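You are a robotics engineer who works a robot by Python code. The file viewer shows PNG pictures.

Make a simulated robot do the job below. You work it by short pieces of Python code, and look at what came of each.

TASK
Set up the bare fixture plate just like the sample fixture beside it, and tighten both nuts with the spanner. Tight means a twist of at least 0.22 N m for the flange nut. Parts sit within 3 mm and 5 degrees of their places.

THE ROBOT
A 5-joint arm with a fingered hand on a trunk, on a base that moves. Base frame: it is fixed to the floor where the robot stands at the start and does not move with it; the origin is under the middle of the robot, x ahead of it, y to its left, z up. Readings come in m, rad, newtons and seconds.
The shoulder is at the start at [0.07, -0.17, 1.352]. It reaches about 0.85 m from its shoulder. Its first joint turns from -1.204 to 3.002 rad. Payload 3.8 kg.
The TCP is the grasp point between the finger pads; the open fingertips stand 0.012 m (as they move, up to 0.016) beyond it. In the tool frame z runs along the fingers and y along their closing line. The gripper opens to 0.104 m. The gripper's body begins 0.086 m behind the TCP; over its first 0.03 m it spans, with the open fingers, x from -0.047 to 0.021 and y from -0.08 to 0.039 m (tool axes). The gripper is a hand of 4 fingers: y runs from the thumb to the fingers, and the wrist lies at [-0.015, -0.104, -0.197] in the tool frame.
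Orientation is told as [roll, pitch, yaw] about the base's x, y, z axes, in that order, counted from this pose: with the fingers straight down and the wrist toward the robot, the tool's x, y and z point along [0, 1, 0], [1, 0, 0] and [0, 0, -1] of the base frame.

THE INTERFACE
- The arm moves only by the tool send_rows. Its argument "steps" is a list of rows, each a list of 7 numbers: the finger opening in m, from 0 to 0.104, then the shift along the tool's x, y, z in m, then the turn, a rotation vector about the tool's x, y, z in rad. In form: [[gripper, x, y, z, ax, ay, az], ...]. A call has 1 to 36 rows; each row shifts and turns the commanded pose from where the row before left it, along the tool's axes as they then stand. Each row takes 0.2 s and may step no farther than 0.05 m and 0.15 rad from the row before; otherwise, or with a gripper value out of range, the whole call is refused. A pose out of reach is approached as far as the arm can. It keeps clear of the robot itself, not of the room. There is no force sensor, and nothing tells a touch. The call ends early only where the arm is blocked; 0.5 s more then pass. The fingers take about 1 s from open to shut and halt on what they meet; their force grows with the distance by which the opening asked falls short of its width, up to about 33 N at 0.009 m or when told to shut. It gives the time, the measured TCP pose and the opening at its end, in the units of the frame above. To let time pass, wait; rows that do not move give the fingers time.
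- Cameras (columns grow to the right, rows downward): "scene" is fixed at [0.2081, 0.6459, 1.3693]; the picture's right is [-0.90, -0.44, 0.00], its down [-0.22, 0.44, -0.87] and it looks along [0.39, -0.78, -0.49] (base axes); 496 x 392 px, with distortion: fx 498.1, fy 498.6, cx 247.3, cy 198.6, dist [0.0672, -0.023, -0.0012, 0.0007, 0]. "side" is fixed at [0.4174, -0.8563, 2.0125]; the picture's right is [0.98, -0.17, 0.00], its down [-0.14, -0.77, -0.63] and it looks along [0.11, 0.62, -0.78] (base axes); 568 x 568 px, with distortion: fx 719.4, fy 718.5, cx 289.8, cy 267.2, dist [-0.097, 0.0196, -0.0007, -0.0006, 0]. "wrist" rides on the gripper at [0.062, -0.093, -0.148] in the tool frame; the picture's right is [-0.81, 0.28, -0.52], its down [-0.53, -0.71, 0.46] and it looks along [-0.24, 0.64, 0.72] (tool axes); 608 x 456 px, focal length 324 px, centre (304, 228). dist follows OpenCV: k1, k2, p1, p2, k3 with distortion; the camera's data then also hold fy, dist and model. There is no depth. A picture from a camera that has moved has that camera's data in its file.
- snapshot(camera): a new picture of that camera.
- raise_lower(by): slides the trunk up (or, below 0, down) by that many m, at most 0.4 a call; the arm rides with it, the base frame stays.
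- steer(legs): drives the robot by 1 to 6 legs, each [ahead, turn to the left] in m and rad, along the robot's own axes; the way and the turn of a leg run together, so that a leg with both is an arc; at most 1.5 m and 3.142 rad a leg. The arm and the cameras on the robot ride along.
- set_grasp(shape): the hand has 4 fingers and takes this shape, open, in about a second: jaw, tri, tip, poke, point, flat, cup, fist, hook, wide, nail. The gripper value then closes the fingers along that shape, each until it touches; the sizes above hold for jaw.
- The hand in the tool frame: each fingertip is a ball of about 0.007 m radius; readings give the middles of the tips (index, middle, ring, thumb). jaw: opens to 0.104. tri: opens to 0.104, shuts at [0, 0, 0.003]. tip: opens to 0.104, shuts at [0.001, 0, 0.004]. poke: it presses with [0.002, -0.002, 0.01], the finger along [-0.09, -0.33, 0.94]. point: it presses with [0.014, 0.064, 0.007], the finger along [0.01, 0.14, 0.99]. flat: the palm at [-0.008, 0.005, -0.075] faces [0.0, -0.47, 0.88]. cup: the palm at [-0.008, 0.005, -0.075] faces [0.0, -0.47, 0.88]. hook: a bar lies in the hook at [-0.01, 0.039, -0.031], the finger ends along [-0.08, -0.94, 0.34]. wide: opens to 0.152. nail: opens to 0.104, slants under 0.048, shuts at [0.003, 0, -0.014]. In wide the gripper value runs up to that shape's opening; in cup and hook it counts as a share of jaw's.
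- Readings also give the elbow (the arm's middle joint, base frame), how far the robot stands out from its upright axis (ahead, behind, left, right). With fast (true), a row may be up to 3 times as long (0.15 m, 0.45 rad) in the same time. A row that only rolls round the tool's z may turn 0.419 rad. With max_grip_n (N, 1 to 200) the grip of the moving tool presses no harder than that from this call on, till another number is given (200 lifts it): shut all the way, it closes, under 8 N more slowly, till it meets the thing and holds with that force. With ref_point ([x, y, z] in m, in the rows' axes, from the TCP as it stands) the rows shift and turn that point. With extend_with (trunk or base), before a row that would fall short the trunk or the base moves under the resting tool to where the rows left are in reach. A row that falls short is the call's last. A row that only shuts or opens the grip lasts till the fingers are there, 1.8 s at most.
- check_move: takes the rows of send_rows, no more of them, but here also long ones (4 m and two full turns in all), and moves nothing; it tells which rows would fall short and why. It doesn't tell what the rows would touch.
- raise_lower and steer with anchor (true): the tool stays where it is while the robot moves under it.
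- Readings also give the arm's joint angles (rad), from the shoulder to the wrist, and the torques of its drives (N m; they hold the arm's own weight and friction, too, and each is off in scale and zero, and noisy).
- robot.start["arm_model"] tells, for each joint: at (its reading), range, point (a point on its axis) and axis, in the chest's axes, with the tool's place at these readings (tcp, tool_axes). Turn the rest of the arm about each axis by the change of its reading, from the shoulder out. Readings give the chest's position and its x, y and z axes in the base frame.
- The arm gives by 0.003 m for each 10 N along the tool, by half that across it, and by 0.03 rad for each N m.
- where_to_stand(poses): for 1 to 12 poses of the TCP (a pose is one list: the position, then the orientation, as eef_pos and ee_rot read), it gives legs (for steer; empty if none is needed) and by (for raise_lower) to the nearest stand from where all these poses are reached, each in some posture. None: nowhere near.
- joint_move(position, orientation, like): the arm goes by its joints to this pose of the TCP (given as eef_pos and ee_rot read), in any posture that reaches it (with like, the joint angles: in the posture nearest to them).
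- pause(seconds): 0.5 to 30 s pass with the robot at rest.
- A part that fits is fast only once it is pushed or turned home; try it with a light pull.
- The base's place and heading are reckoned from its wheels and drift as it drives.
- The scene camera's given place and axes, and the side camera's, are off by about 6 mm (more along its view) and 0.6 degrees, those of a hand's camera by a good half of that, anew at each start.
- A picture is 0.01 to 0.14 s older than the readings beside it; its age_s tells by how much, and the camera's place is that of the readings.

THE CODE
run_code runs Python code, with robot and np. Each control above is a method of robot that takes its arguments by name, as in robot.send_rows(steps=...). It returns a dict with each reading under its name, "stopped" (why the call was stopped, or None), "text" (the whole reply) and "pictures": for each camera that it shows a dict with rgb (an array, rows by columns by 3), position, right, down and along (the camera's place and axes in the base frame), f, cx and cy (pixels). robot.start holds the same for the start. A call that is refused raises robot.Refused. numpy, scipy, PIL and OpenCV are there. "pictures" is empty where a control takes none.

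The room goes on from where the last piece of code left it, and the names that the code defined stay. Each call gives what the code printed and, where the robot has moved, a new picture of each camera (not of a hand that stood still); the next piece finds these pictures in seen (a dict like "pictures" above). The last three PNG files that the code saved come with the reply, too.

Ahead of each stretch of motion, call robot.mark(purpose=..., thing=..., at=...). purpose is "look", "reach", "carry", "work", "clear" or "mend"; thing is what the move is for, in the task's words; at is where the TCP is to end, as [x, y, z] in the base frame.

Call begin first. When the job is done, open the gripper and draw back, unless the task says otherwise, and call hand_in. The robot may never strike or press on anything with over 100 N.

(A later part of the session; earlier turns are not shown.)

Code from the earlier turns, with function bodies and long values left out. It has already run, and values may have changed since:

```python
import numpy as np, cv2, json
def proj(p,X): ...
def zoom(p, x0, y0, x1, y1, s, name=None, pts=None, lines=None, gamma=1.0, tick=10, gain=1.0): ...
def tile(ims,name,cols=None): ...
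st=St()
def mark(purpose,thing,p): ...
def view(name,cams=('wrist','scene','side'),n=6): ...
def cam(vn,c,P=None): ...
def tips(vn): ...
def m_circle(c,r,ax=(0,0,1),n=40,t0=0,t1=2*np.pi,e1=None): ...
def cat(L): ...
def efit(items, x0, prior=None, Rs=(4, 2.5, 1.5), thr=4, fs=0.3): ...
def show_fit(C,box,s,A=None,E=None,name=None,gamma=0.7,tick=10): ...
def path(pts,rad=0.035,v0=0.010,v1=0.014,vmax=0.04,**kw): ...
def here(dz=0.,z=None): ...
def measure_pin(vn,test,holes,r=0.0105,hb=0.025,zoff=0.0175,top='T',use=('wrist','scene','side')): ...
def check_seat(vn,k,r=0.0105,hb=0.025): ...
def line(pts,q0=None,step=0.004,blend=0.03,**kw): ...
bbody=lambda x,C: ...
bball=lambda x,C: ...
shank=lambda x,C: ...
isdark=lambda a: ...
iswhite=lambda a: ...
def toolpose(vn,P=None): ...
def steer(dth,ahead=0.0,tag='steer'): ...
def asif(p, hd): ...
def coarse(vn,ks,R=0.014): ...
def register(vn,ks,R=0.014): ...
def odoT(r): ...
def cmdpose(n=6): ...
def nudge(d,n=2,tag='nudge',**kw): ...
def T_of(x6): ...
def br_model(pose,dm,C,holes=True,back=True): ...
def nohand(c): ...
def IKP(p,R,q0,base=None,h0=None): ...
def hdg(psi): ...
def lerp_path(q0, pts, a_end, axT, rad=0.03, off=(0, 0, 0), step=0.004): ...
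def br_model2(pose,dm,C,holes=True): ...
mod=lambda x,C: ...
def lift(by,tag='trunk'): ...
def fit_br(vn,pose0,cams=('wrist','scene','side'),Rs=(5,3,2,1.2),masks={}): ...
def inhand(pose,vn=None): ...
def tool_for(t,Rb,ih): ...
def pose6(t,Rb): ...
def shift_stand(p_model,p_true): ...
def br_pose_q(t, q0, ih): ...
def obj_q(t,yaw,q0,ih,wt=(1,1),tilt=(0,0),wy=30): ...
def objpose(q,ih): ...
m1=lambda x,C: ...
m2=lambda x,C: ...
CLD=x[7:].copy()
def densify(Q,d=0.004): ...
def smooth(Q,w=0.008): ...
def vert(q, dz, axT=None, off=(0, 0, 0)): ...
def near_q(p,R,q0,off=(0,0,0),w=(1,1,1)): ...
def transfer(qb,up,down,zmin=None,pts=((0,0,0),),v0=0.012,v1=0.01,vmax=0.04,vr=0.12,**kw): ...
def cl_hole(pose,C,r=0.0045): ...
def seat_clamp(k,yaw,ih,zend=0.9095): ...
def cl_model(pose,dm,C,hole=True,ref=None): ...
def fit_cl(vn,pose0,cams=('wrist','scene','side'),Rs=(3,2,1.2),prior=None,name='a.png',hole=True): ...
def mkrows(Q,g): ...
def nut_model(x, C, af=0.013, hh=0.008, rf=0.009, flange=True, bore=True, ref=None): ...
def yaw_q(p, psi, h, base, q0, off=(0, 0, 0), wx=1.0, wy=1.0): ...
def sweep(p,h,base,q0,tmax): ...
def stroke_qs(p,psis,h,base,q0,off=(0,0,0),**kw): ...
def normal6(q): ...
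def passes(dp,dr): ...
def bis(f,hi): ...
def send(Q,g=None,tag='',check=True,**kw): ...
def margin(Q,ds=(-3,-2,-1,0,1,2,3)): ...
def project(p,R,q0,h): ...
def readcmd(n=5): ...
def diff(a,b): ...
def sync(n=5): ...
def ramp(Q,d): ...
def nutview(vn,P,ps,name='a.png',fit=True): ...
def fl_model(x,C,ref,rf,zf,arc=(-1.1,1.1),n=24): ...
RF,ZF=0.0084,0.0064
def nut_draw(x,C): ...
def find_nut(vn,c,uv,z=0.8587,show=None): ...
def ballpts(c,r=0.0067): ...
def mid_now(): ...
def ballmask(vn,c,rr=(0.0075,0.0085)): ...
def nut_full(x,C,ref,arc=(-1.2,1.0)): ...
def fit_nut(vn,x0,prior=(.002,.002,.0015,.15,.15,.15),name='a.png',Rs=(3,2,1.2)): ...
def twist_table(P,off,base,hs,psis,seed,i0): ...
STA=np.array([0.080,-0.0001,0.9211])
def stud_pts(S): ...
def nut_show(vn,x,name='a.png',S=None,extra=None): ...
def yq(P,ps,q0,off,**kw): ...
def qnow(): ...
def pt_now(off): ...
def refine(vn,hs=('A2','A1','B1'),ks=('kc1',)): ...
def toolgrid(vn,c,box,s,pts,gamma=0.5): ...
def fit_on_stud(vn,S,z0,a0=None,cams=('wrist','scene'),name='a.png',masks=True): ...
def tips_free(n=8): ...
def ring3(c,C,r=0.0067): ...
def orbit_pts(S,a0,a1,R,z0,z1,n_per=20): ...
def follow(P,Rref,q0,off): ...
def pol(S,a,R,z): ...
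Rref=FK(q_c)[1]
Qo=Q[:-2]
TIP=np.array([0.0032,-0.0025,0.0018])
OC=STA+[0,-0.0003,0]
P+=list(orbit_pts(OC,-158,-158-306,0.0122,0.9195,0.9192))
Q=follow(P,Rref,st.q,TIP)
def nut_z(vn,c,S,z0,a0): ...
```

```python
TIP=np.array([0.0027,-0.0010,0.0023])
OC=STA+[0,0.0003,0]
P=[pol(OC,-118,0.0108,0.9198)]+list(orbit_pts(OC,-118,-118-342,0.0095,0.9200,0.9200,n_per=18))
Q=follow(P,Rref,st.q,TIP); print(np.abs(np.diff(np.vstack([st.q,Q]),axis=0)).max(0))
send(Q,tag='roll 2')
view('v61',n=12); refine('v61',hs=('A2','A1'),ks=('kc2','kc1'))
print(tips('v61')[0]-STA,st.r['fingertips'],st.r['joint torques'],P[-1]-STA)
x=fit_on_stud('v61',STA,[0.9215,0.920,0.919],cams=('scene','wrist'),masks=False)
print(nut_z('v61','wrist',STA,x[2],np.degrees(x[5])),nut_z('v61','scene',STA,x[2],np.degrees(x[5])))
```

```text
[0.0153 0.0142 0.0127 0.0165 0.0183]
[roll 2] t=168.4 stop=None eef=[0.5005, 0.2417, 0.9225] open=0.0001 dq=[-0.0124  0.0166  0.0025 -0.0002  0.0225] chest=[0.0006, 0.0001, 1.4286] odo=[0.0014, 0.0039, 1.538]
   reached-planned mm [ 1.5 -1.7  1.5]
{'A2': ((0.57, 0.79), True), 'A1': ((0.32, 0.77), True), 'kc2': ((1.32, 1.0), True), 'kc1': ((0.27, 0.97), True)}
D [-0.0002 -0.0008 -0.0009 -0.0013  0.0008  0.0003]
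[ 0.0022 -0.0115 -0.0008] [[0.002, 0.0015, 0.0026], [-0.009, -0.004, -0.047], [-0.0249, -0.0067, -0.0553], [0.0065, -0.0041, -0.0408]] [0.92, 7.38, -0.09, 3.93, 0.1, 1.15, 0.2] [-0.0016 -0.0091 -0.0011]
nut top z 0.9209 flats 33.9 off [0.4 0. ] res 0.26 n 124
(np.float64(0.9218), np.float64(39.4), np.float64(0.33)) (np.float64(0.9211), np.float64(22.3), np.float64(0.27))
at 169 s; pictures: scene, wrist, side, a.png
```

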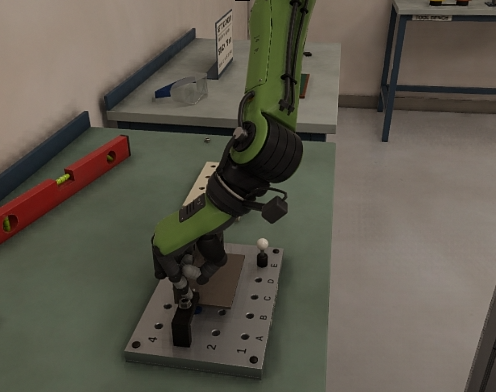

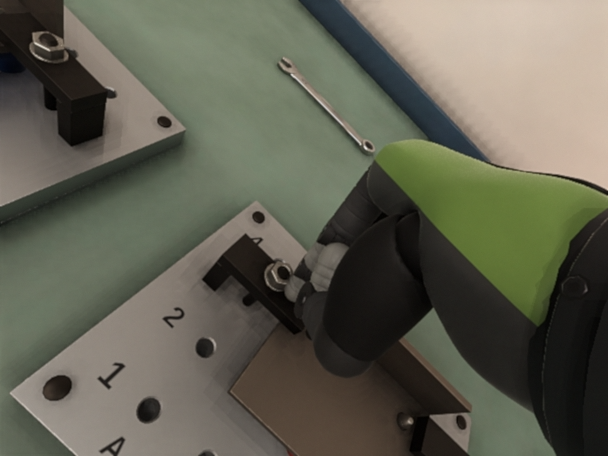

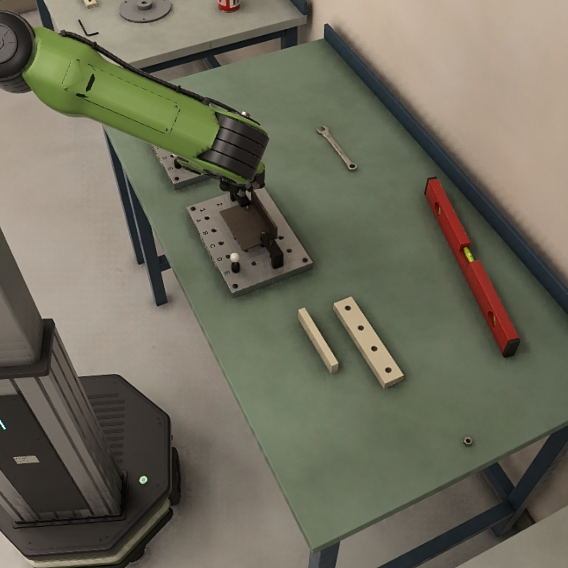

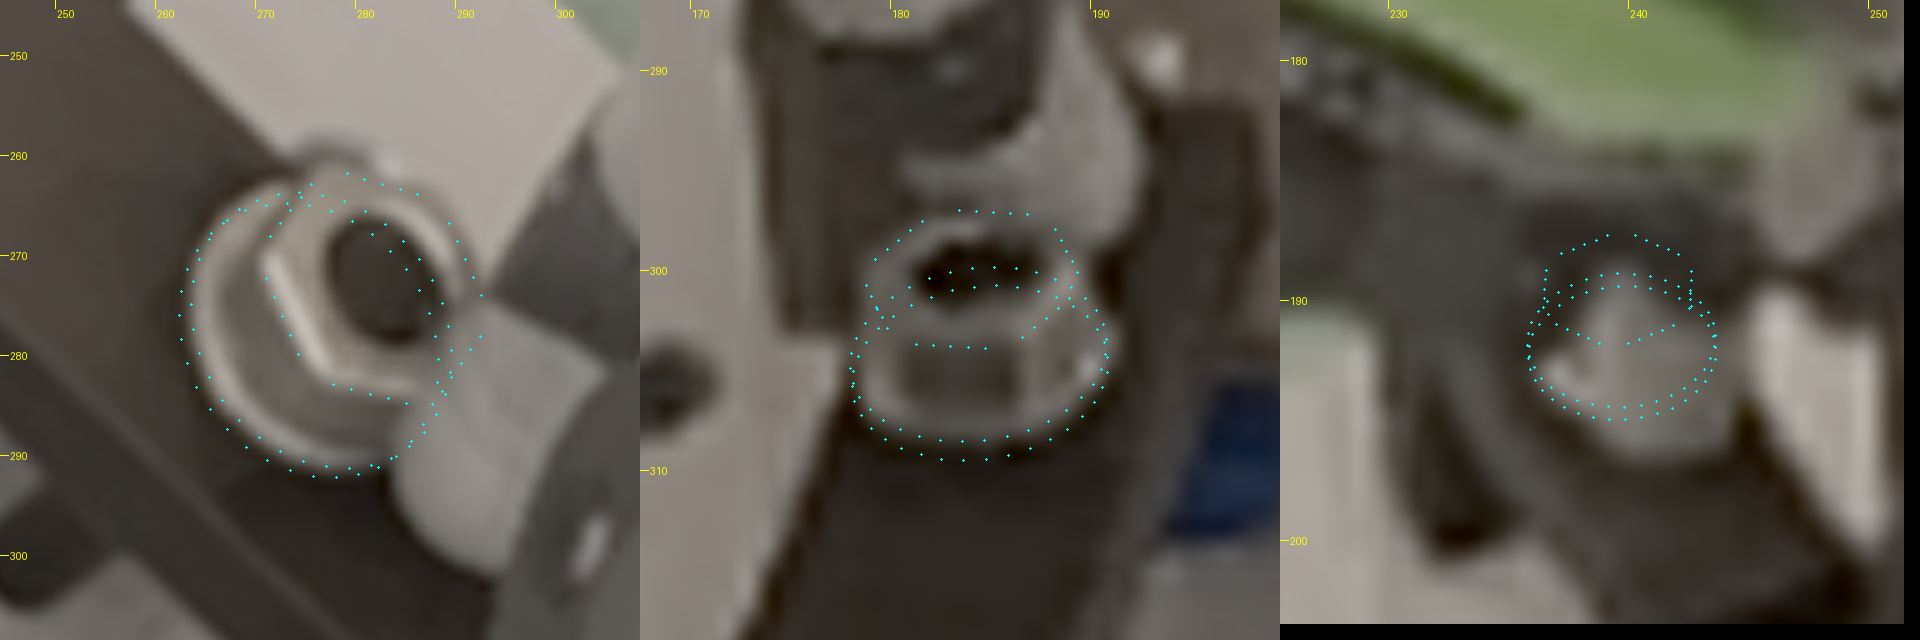

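```python
TIP=np.array([0.002,0.0015,0.0026])
OC=STA+[0,0.0003,0]+0.0006*-hdg(np.radians(17))
P=[pol(OC,-100,0.0108,0.9197)]+list(orbit_pts(OC,-100,-100-342,0.0112,0.9196,0.9196,n_per=20))
Q=follow(P,Rref,st.q,TIP); print(np.abs(np.diff(np.vstack([st.q,Q]),axis=0)).max(0))
send(Q,tag='roll 3')
view('v62',n=12); refine('v62',hs=('A2','A1'),ks=('kc2','kc1'))
print(tips('v62')[0]-STA,st.r['fingertips'],st.r['joint torques'],P[-1]-STA)
x=fit_on_stud('v62',STA,[0.921,0.920,0.919],cams=('scene','wrist'),masks=False)
print(nut_z('v62','wrist',STA,x[2],np.degrees(x[5])),nut_z('v62','scene',STA,x[2],np.degrees(x[5])))
```

```text
[0.0162 0.0144 0.0098 0.0119 0.0191]
[roll 3] t=173.2 stop=None eef=[0.4971, 0.2396, 0.923] open=0.0001 dq=[-0.0112  0.0105  0.0031  0.0014  0.0134] chest=[-0.0002, -0.0001, 1.4282] odo=[0.0014, 0.0039, 1.538]
   reached-planned mm [-0.4 -1.9  0.2]
{'A2': ((0.54, -0.92), True), 'A1': ((0.5, -0.9), True), 'kc2': ((0.65, -1.03), True), 'kc1': ((0.59, -0.89), True)}
D [-0.0005  0.0009 -0.0001  0.0006  0.0006  0.0006]
[-0.0036 -0.0119 -0.0015] [[0.0031, -0.002, 0.0027], [-0.009, -0.004, -0.047], [-0.0249, -0.0067, -0.0553], [0.0058, -0.004, -0.0419]] [0.32, 9.04, -0.12, 2.47, 0.07, 0.17, 0.17] [ 0.001  -0.011  -0.0015]
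nut top z 0.9212 flats 12.3 off [0.2 0.2] res 0.26 n 124
(np.float64(0.9216), np.float64(10.5), np.float64(0.36)) (np.float64(0.9211), np.float64(17.8), np.float64(0.17))
at 173 s; pictures: scene, wrist, side, a.png
```

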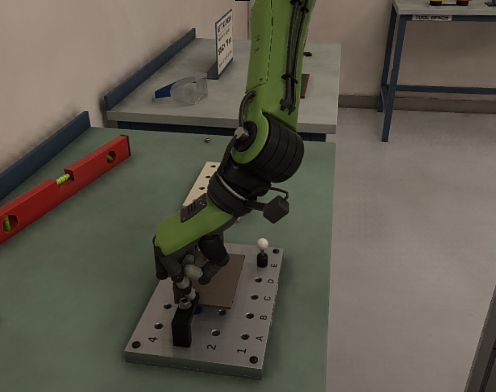

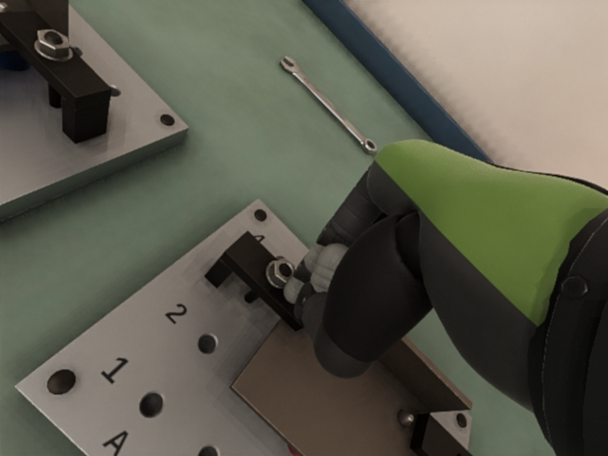

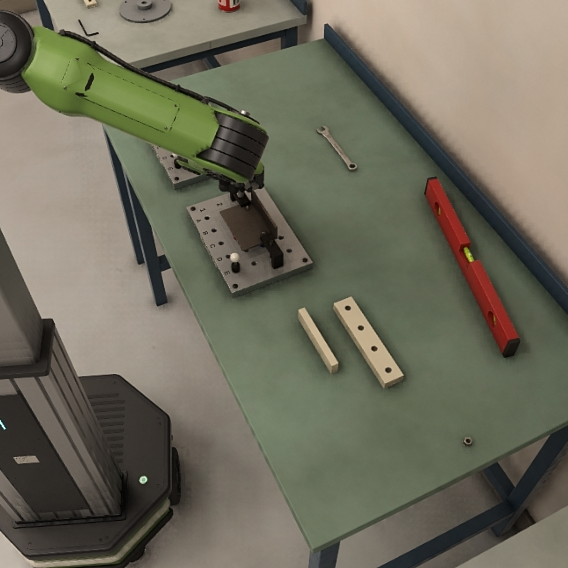

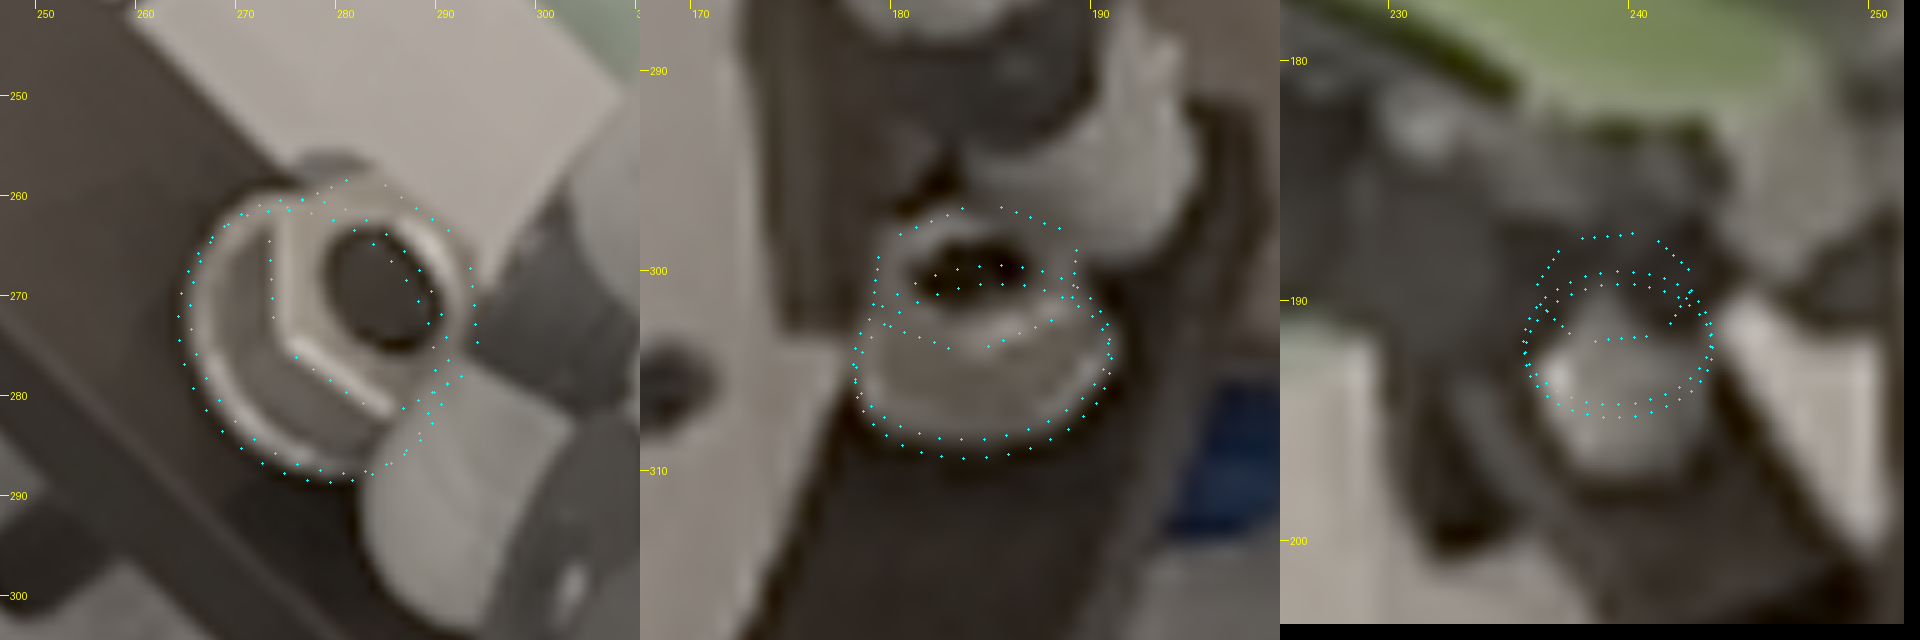

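```python
SS=np.array([0.0802,0.1798,0.9211]); ims=[]
for vn in ('v54','v55','v58','v60','v62'):
    print(vn,nut_z(vn,'wrist',SS,0.919,34))
    C=cam(vn,'wrist'); u,w=proj(C,SS-[0,0,0.005])[0].astype(int)
    z,a,_=nut_z(vn,'wrist',SS,0.919,34)
    if vn in('v55','v58','v62'): ims.append(zoom(C,u-28,w-25,u+28,w+25,10,gamma=0.5))
C=cam('v62','wrist'); u,w=proj(C,STA-[0,0,0.005])[0].astype(int)
cl=m_circle([0.08,0,0.9104],RF,n=40)[0]
ims.append(show_fit(C,(u-28,w-25,u+28,w+25),10,cl,gamma=0.45))
C=cam('v62','scene'); u,w=proj(C,STA-[0,0,0.005])[0].astype(int)
ims.append(show_fit(C,(u-14,w-12,u+14,w+13),20,cl,gamma=0.45))
tile(ims,'a.png',3)
```

```text
v54 (np.float64(0.918), np.float64(34.3), np.float64(0.27))
v55 (np.float64(0.9182), np.float64(29.9), np.float64(0.31))
v58 (np.float64(0.9183), np.float64(29.7), np.float64(0.48))
v60 (np.float64(0.9185), np.float64(28.1), np.float64(0.55))
v62 (np.float64(0.9183), np.float64(25.9), np.float64(0.5))
at 173 s; pictures: a.png
```

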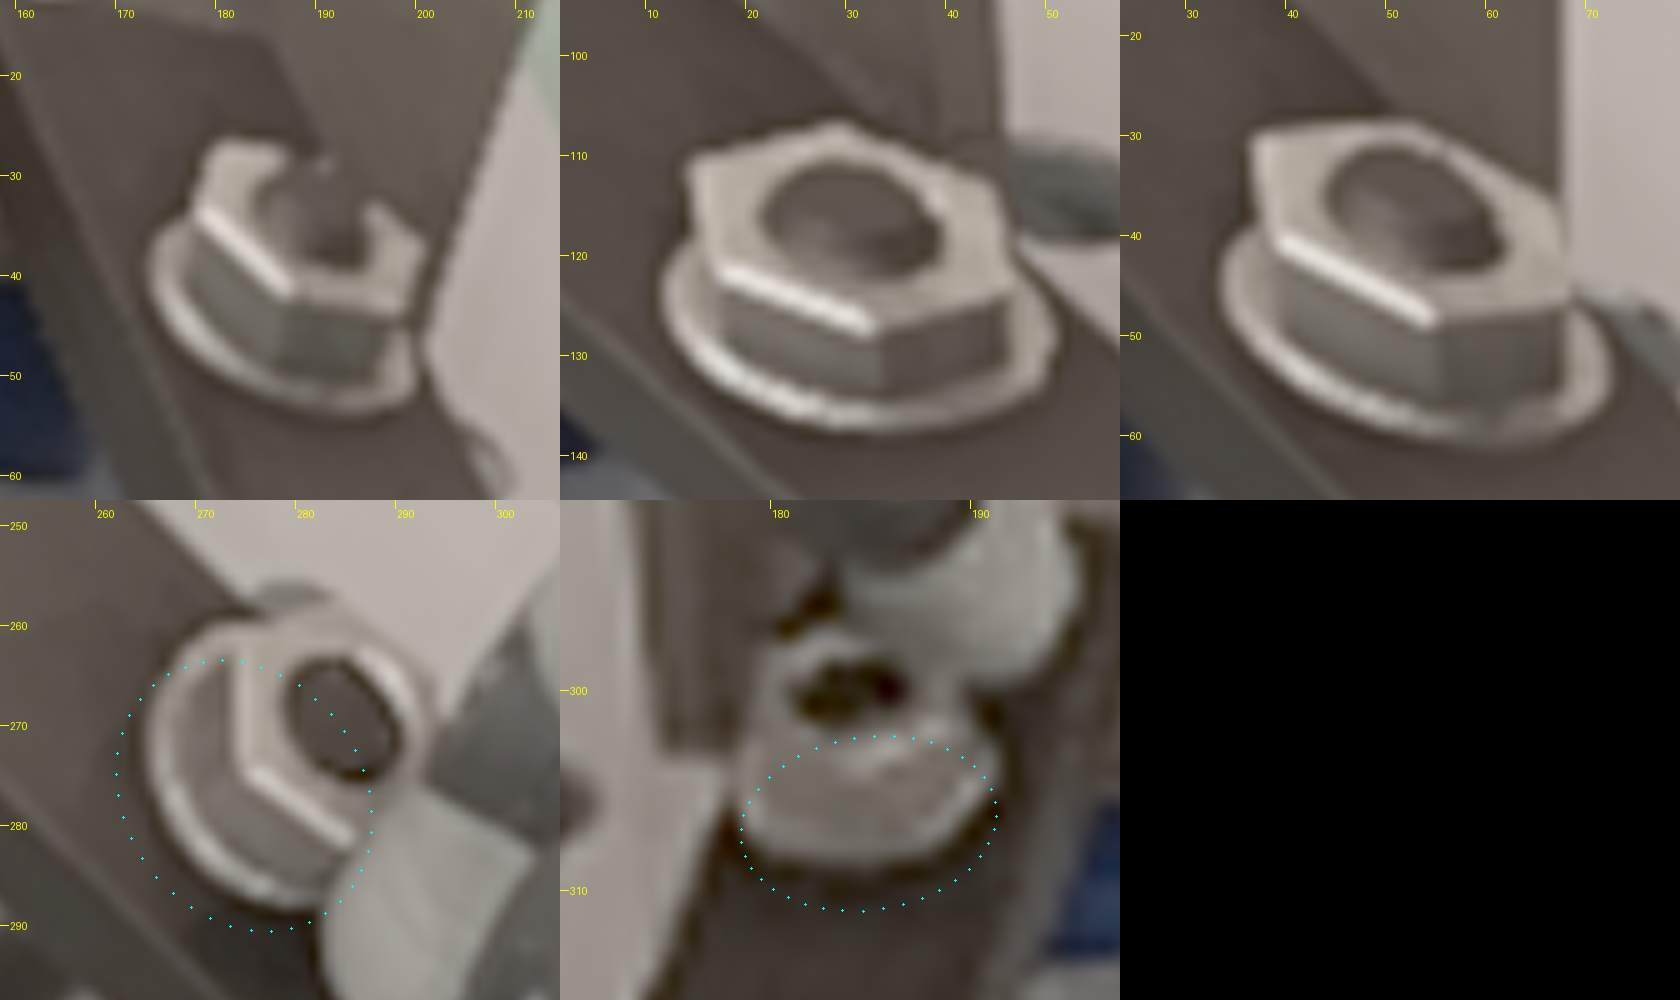

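```python
TIP=np.array([0.0026,-0.0003,0.0026])
OC=STA+[0,0.0003,0]
P=[pol(OC,-112,0.0090,0.9193)]+list(orbit_pts(OC,-112,-112-342,0.0070,0.9191,0.9191,n_per=18))
Q=follow(P,Rref,st.q,TIP); print(np.abs(np.diff(np.vstack([st.q,Q]),axis=0)).max(0))
send(Q,tag='roll 4')
view('v63',n=12); refine('v63',hs=('A2','A1'),ks=('kc2','kc1'))
print(tips('v63')[0]-STA,st.r['fingertips'],st.r['joint torques'],P[-1]-STA)
x=fit_on_stud('v63',STA,[0.921,0.920,0.919],cams=('scene','wrist'),masks=False)
print(nut_z('v63','wrist',STA,x[2],np.degrees(x[5])),nut_z('v63','scene',STA,x[2],np.degrees(x[5])))
```

```text
[0.0149 0.0154 0.0066 0.0118 0.0199]
[roll 4] t=177.3 stop=None eef=[0.4996, 0.2418, 0.9213] open=0.0001 dq=[-0.0117  0.0127  0.0001 -0.0013  0.0181] chest=[0.0018, -0.0012, 1.429] odo=[0.0014, 0.0038, 1.538]
   reached-planned mm [ 1.5 -3.2  1.5]
{'A2': ((1.01, 1.45), True), 'A1': ((0.64, 1.44), True), 'kc2': ((2.13, 1.74), True), 'kc1': ((0.57, 1.77), True)}
D [-0.0004 -0.0014 -0.0014 -0.0019  0.0011  0.0008]
[ 0.0012 -0.0119 -0.0028] [[0.0019, 0.0001, 0.0035], [-0.009, -0.004, -0.047], [-0.0249, -0.0067, -0.0553], [0.0054, -0.0025, -0.0407]] [2.18, 7.78, 0.12, 5.28, 0.07, 1.85, 0.24] [-0.0005 -0.0067 -0.002 ]
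nut top z 0.9207 flats 19.3 off [0.2 0.3] res 0.32 n 124
(np.float64(0.921), np.float64(19.4), np.float64(0.33)) (np.float64(0.9204), np.float64(23.3), np.float64(0.26))
at 178 s; pictures: scene, wrist, side, a.png
```

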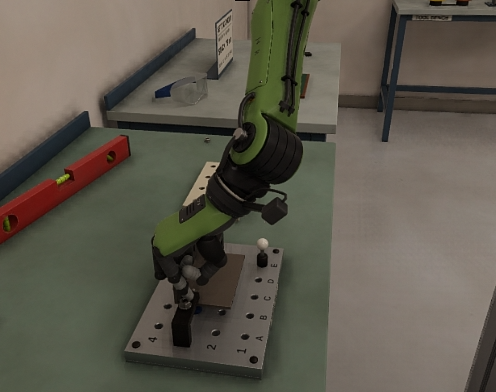

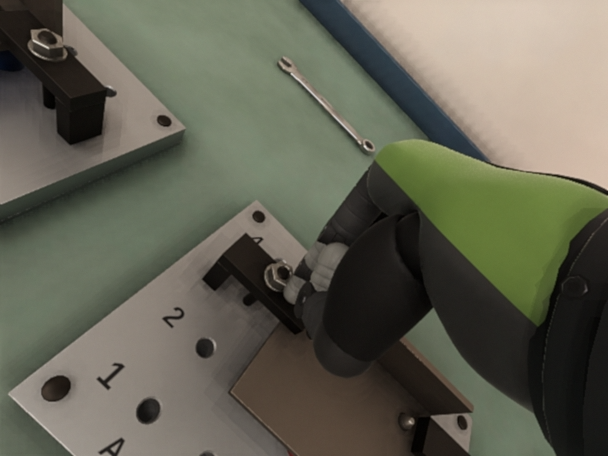

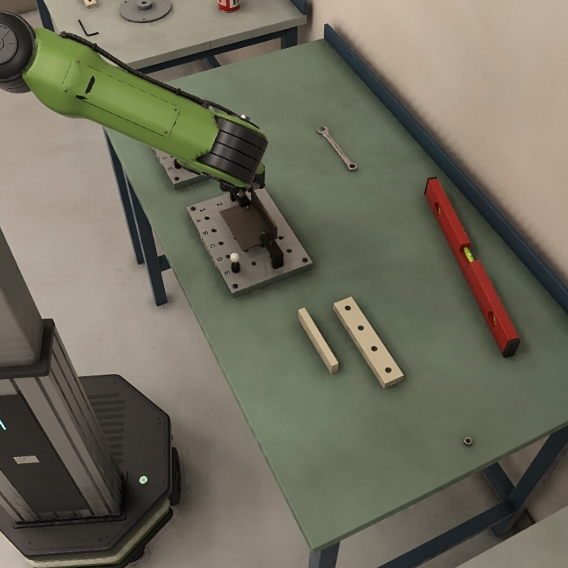

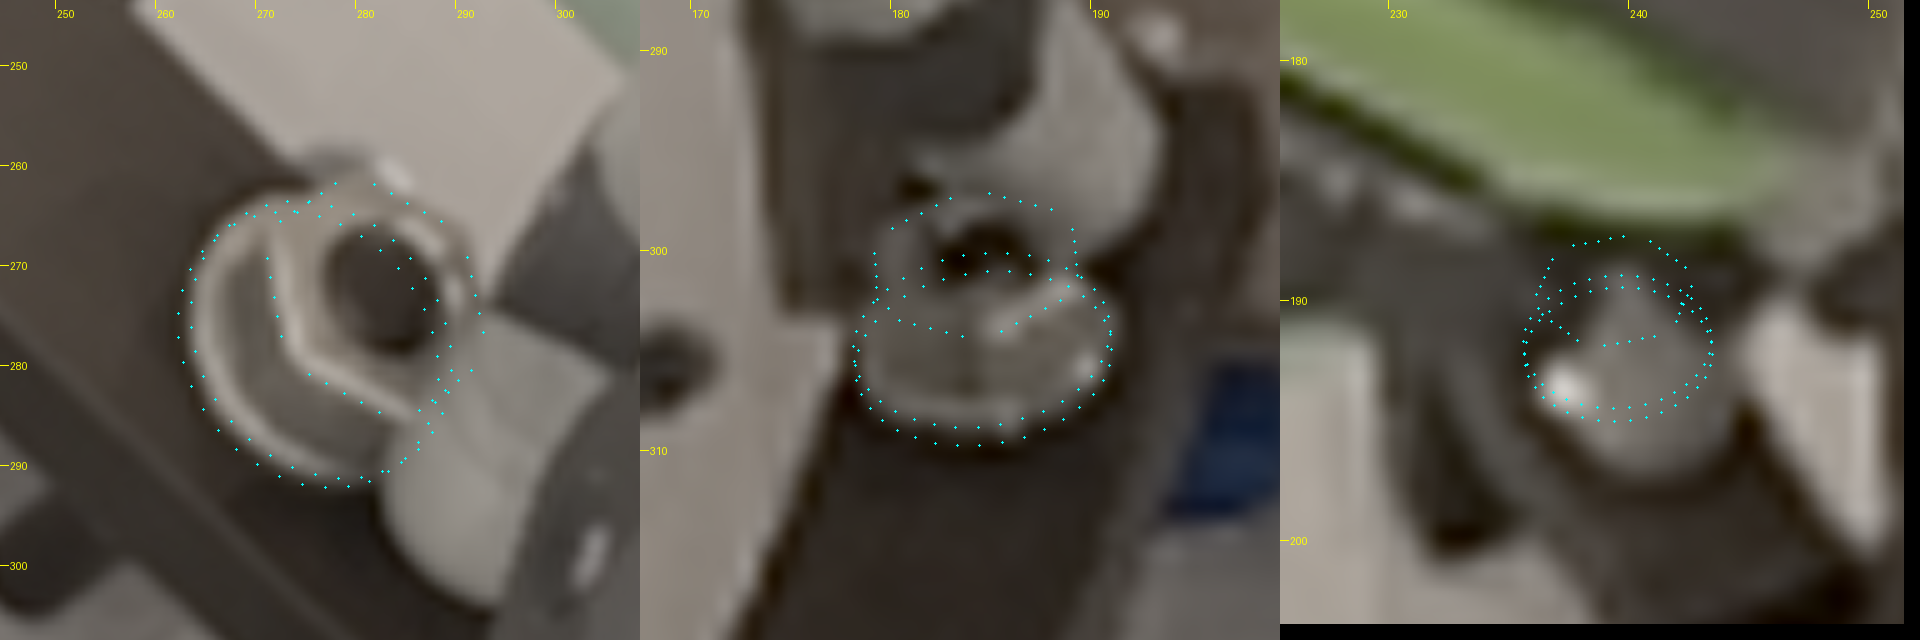

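```python
CLA=np.array([0.0796,-0.0003,0.9104,0,0,-np.pi/2+np.radians(1.1)]); CLE=np.array([0.0807,-0.161,0.9104,0,0,np.pi/2+np.radians(0.7)])
def chk_clamp(vn,x0,cams=('wrist','scene'),name='b.png',xmax=0.0):
    def mod(x,C):
        A,T=cl_model(np.r_[x[:2],x0[2:5],x[2]],CLD,C,False,x0); A0,_=cl_model(x0,CLD,C,False,x0); t,R=T_of(x0); loc=(A0-t)@R
        k=(loc[:,0]<xmax)&(np.linalg.norm(proj(C,A0)-proj(C,t+[0,0,0.004]),axis=1)>0.012*C['f']/np.linalg.norm(t-C['position'])); return A[k],T[k]
    y=efit([(cam(vn,c),mod,None) for c in cams],x0[[0,1,5]],[.001,.001,.08],Rs=(3,2,1.2),thr=2)
    print(vn,'clamp',y[:2],'yaw off %.1f'%((np.degrees(y[2])+45)%90-45),round(efit.res,2),efit.n); ims=[]
    for c in cams:
        C=cam(vn,c); u,w=proj(C,x0[:3]-[0,0,0.01])[0].astype(int); hw={'wrist':80,'scene':45,'side':28}[c]; ims.append(show_fit(C,(u-hw,w-hw,u+hw,w+hw),320//hw,mod(y,C)[0],gamma=.5,tick=20))
    tile(ims,name); return y
for vn in ('v58','v60','v63'): chk_clamp(vn,CLA)
```

```text
v58 clamp [ 0.0792 -0.0002] yaw off 1.0 0.12 102
v60 clamp [ 0.0795 -0.0002] yaw off 1.1 0.08 90
v63 clamp [ 0.0796 -0.0001] yaw off 1.2 0.08 90
at 178 s; pictures: b.png
```

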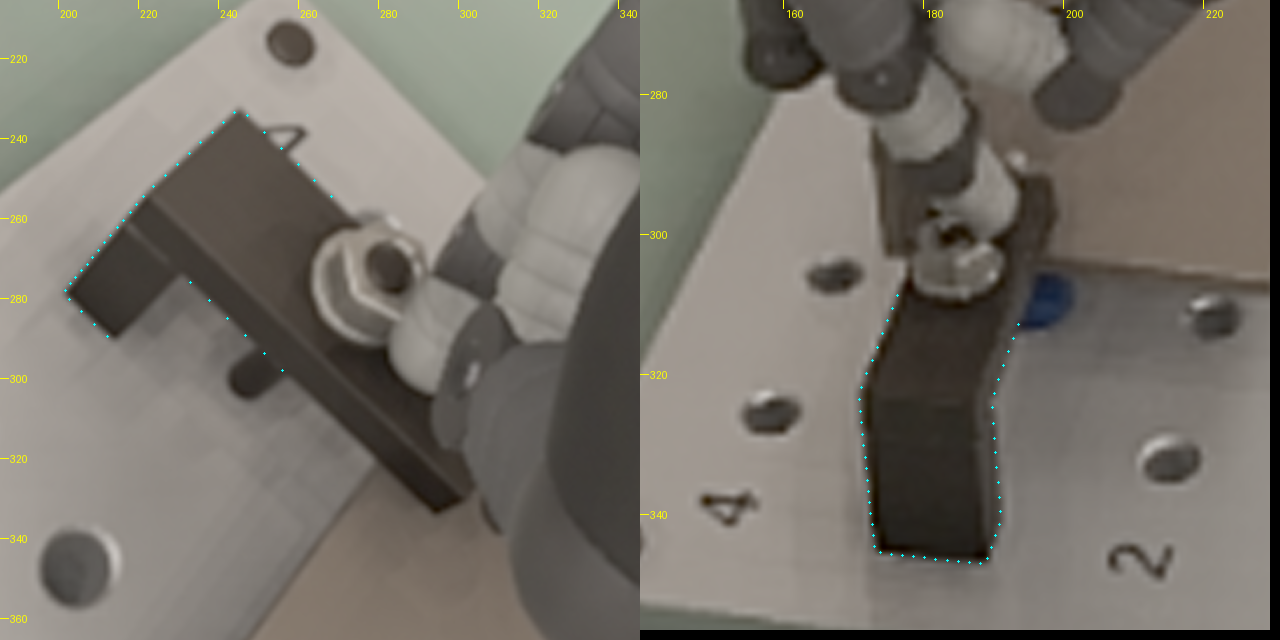

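```python
def roll(S,a0,n,R,z,vn,per=15,cl=None,hs=('A2','A1'),ks=('kc2','kc1'),zs=(0.920,0.9185)):
    P=list(orbit_pts(S,a0,a0-360*n,R,z,z,n_per=per)); Q=follow(P,Rref,st.q,TIP); send(Q,tag='roll '+vn)
    view(vn,n=12); refine(vn,hs=hs,ks=ks); print(tips(vn)[0]-S,st.r['fingertips'][0],st.r['joint torques'])
    S0_=STA if S[1]>-0.08 else STE
    x=fit_on_stud(vn,S0_,list(zs),cams=('scene','wrist'),masks=False)
    print(nut_z(vn,'wrist',S0_,x[2],np.degrees(x[5])),nut_z(vn,'scene',S0_,x[2],np.degrees(x[5])))
    if cl is not None: chk_clamp(vn,cl)
roll(OC,-94,2,0.0088,0.9195,'v64',cl=CLA)
```

```text
[roll v64] t=184.1 stop=None eef=[0.4992, 0.2415, 0.9214] open=0.0001 dq=[-0.0112  0.0134 -0.0012  0.0012  0.0155] chest=[0.0013, -0.0006, 1.4287] odo=[0.0014, 0.0038, 1.538]
   reached-planned mm [ 1.9 -2.9  0.4]
{'A2': ((0.55, -0.27), True), 'A1': ((0.35, -0.29), True), 'kc2': ((1.02, -0.37), True), 'kc1': ((0.4, -0.18), True)}
D [-0.0003  0.0003 -0.0005 -0.0002  0.0008  0.0009]
[ 0.0032 -0.0113 -0.003 ] [0.002, 0.0018, 0.0039] [0.97, 8.07, 0.09, 3.47, 0.06, 0.82, 0.2]
nut top z 0.9197 flats 51.9 off [0.2 0. ] res 0.21 n 124
(np.float64(0.9201), np.float64(50.2), np.float64(0.35)) (np.float64(0.9196), np.float64(51.2), np.float64(0.21))
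v64 clamp [ 0.0795 -0.0001] yaw off 1.1 0.08 90
at 184 s; pictures: scene, wrist, side, a.png, b.png
```

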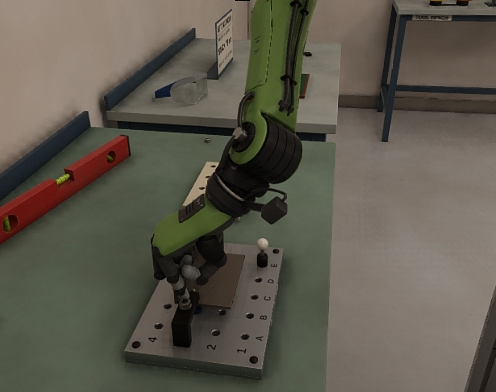

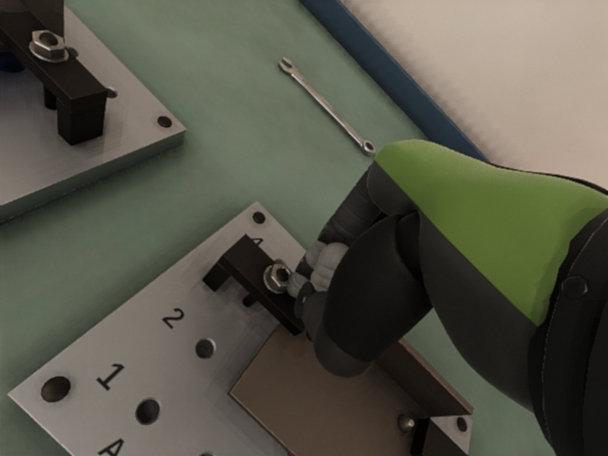

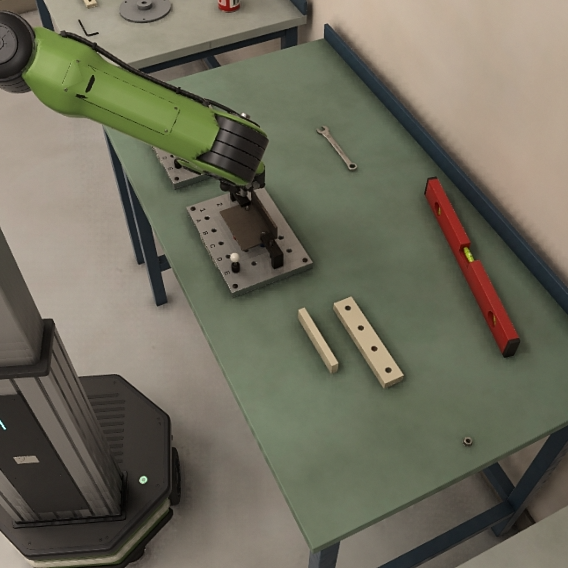

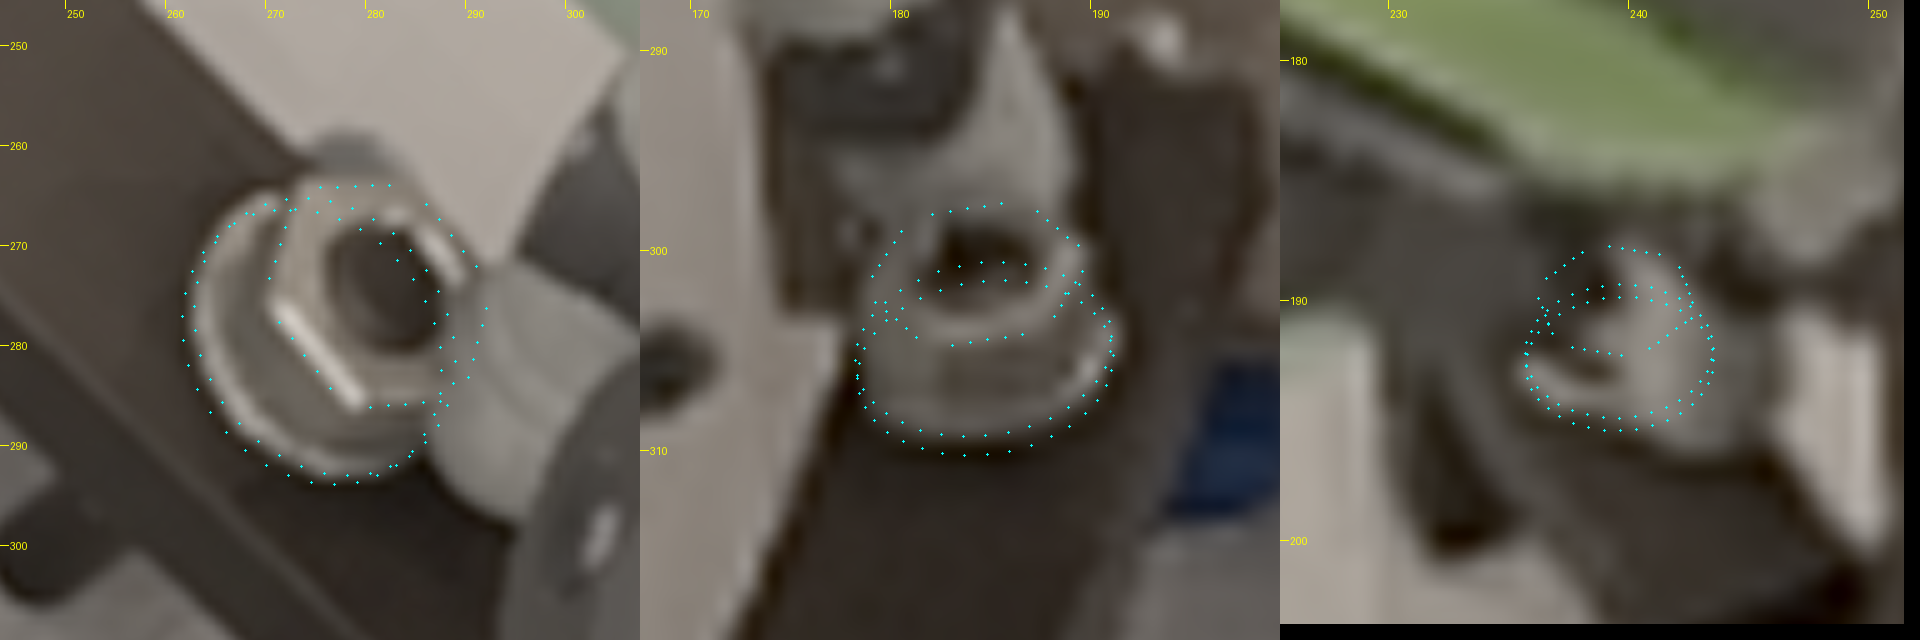

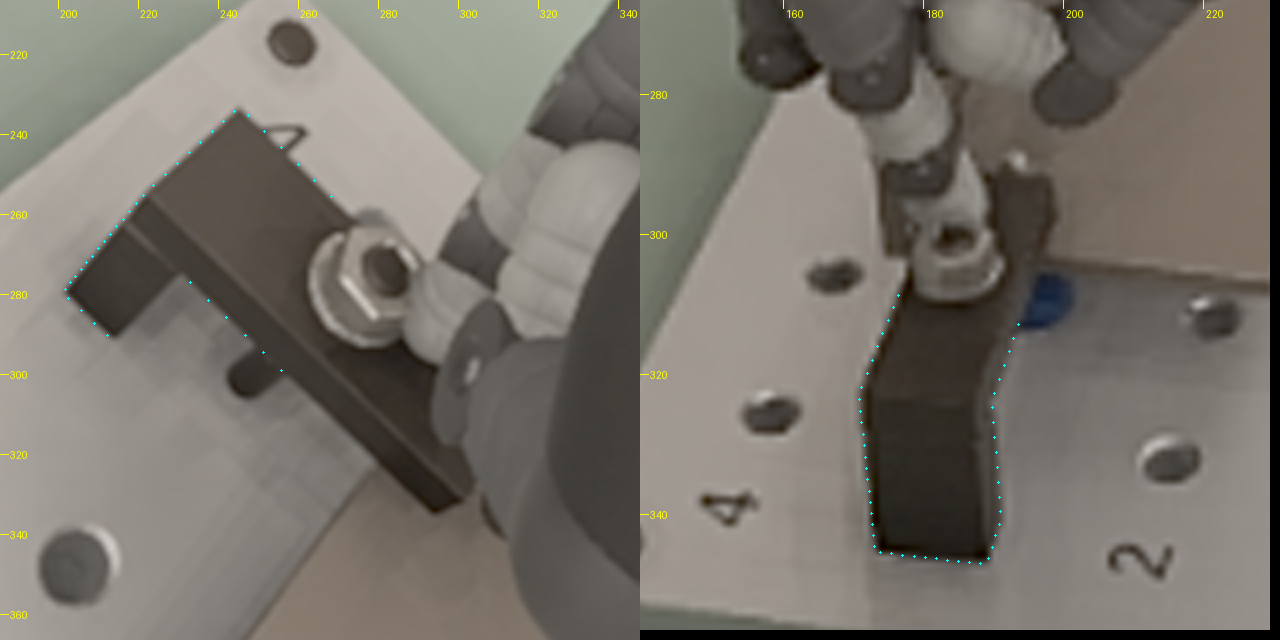

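```python
roll(OC,-94,2,0.0075,0.9195,'v65',per=18,cl=CLA,zs=(0.9190,0.9183))
```

```text
[roll v65] t=191.8 stop=None eef=[0.4889, 0.2449, 0.9285] open=0.0001 dq=[-0.0189  0.0224  0.0232 -0.0033  0.0252] chest=[-0.0032, -0.0013, 1.4287] odo=[0.0014, 0.0038, 1.538]
   reached-planned mm [-4.7  2.1  4.3]
{'A2': ((2.62, 0.23), True), 'A1': ((2.9, 0.17), True), 'kc2': ((2.01, -0.19), True), 'kc1': ((3.0, -0.06), True)}
D [-0.003  -0.      0.0009  0.0005  0.0002  0.0006]
[-0.0104 -0.0054  0.0042] [0.0033, -0.0023, 0.0019] [0.18, 8.28, -0.06, -3.35, 0.06, -1.6, -0.08]
nut top z 0.9198 flats 1.0 off [-0.1  0.1] res 0.23 n 115
(np.float64(0.9196), np.float64(1.6), np.float64(0.33)) (np.float64(0.9197), np.float64(56.0), np.float64(0.27))
v65 clamp [ 0.0795 -0.0001] yaw off 1.3 0.09 98
at 192 s; pictures: scene, wrist, side, a.png, b.png
```

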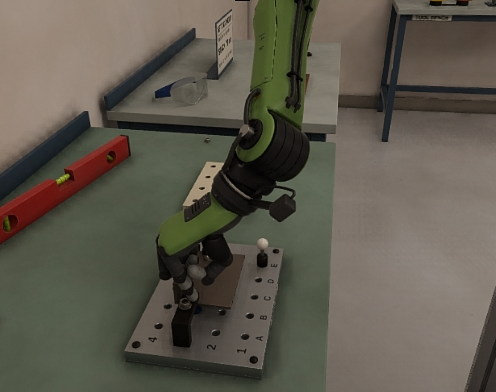

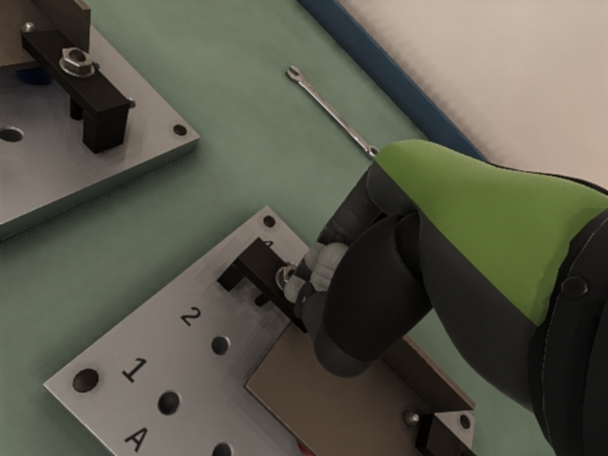

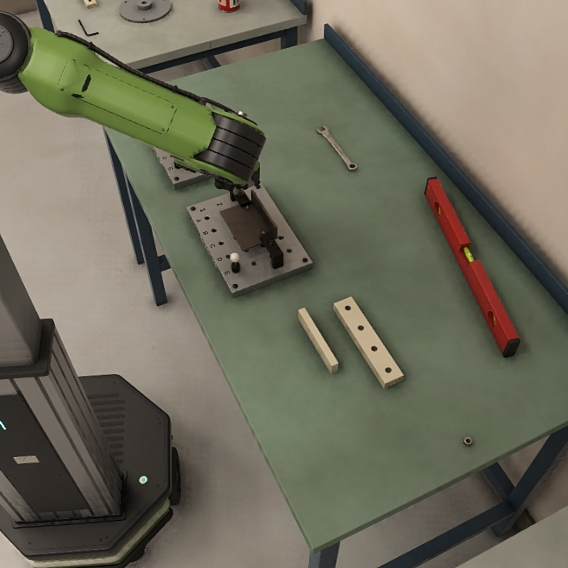

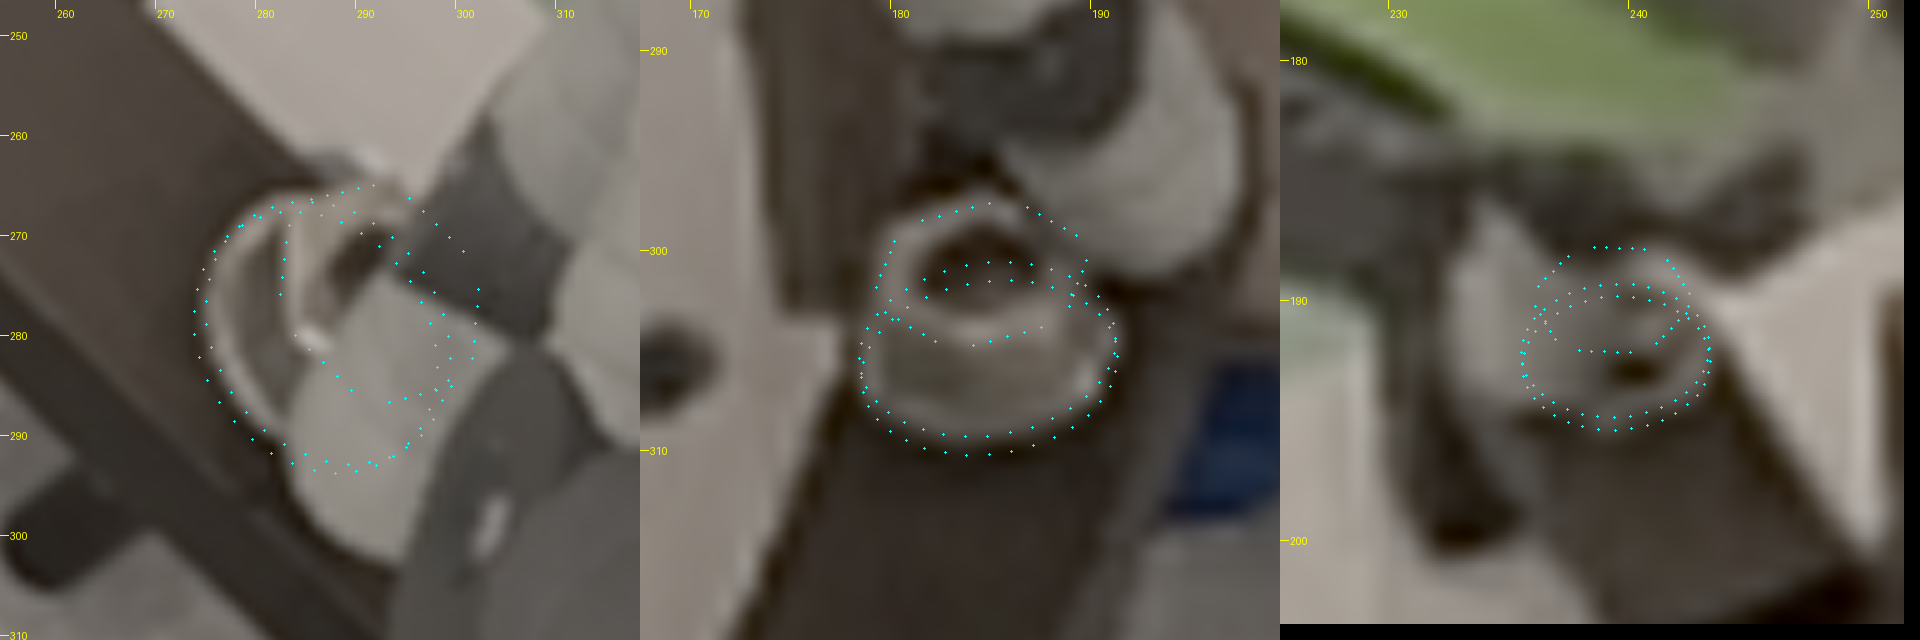

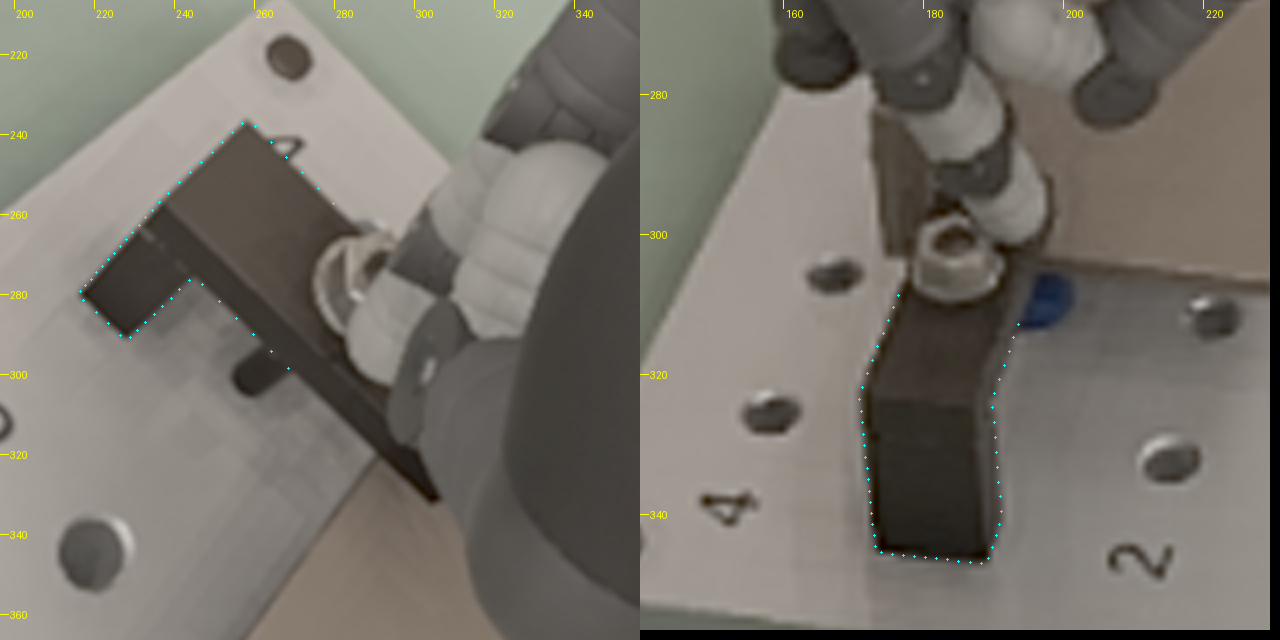

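```python
OFFT=np.array([0.0006,-0.001,0.003])
psis=np.arange(100,-41,-10); print('psi      ',psis)
def tw(P,off,base,h,psis,seed,i0,**kw):
    def run(ps,q):
        Q=[];E=[]
        for a in ps:
            q,t,e,ev=yaw_q(np.array(P,float),np.radians(a),h,base,q,off,**kw); Q.append(q); E.append(np.degrees(ev[:2]) if e<3e-4 else [99,99])
        return np.array(Q),np.array(E)
    Qa,Ea=run(psis[i0:],np.array(seed,float)); Qb,Eb=run(psis[:i0+1][::-1],Qa[0])
    return np.vstack([Qb[::-1][:-1],Qa]),np.vstack([Eb[::-1][:-1],Ea])
for h in (1.4287,1.435,1.441,1.447):
    Qs,E=tw(np.r_[STA[:2],0.9188],OFFT,st.base,h,psis,[-0.85,1.12,1.78,-0.55,1.53],6,wx=2,wy=0.6)
    print(h,'x',E[:,0].round(0).astype(int),'y',E[:,1].round(0).astype(int),'n',np.array([np.linalg.norm(normal6(q)[:3]) for q in Qs]).round(0).astype(int))
```

```text
psi       [100  90  80  70  60  50  40  30  20  10   0 -10 -20 -30 -40]
1.4287 x [ 1  0  0 -1 -4 -2 -1  0  1  1  2  2  3  3  3] y [ 10   5  -1  -7   6   6   3   0  -2  -5  -7  -8  -9  -9 -11] n [9 9 8 8 5 4 3 2 2 2 2 2 2 2 2]
1.435 x [ 1  1  0  0 -2 -2 -1  0  1  1  2  2  3  3  3] y [ 13   8   3  -2   0   3   2   0  -2  -4  -6  -6  -7  -8 -10] n [8 8 7 7 6 4 3 2 2 2 2 2 2 2 2]
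1.441 x [ 1  1  1  0 -1 -1 -1  0  1  1  2  2  2  2  2] y [16 11  6  1 -1  1  1  0 -2 -3 -4 -5 -5 -7 -8] n [7 7 6 6 5 4 3 2 2 1 2 2 2 2 2]
1.447 x [1 1 1 1 0 0 0 0 1 1 2 2 2 2 2] y [18 13  8  4  0  0  0  0 -2 -3 -3 -3 -4 -5 -7] n [6 6 5 5 5 4 3 2 2 1 2 2 2 2 2]
at 192 s; pictures: none, as the robot has not moved
```

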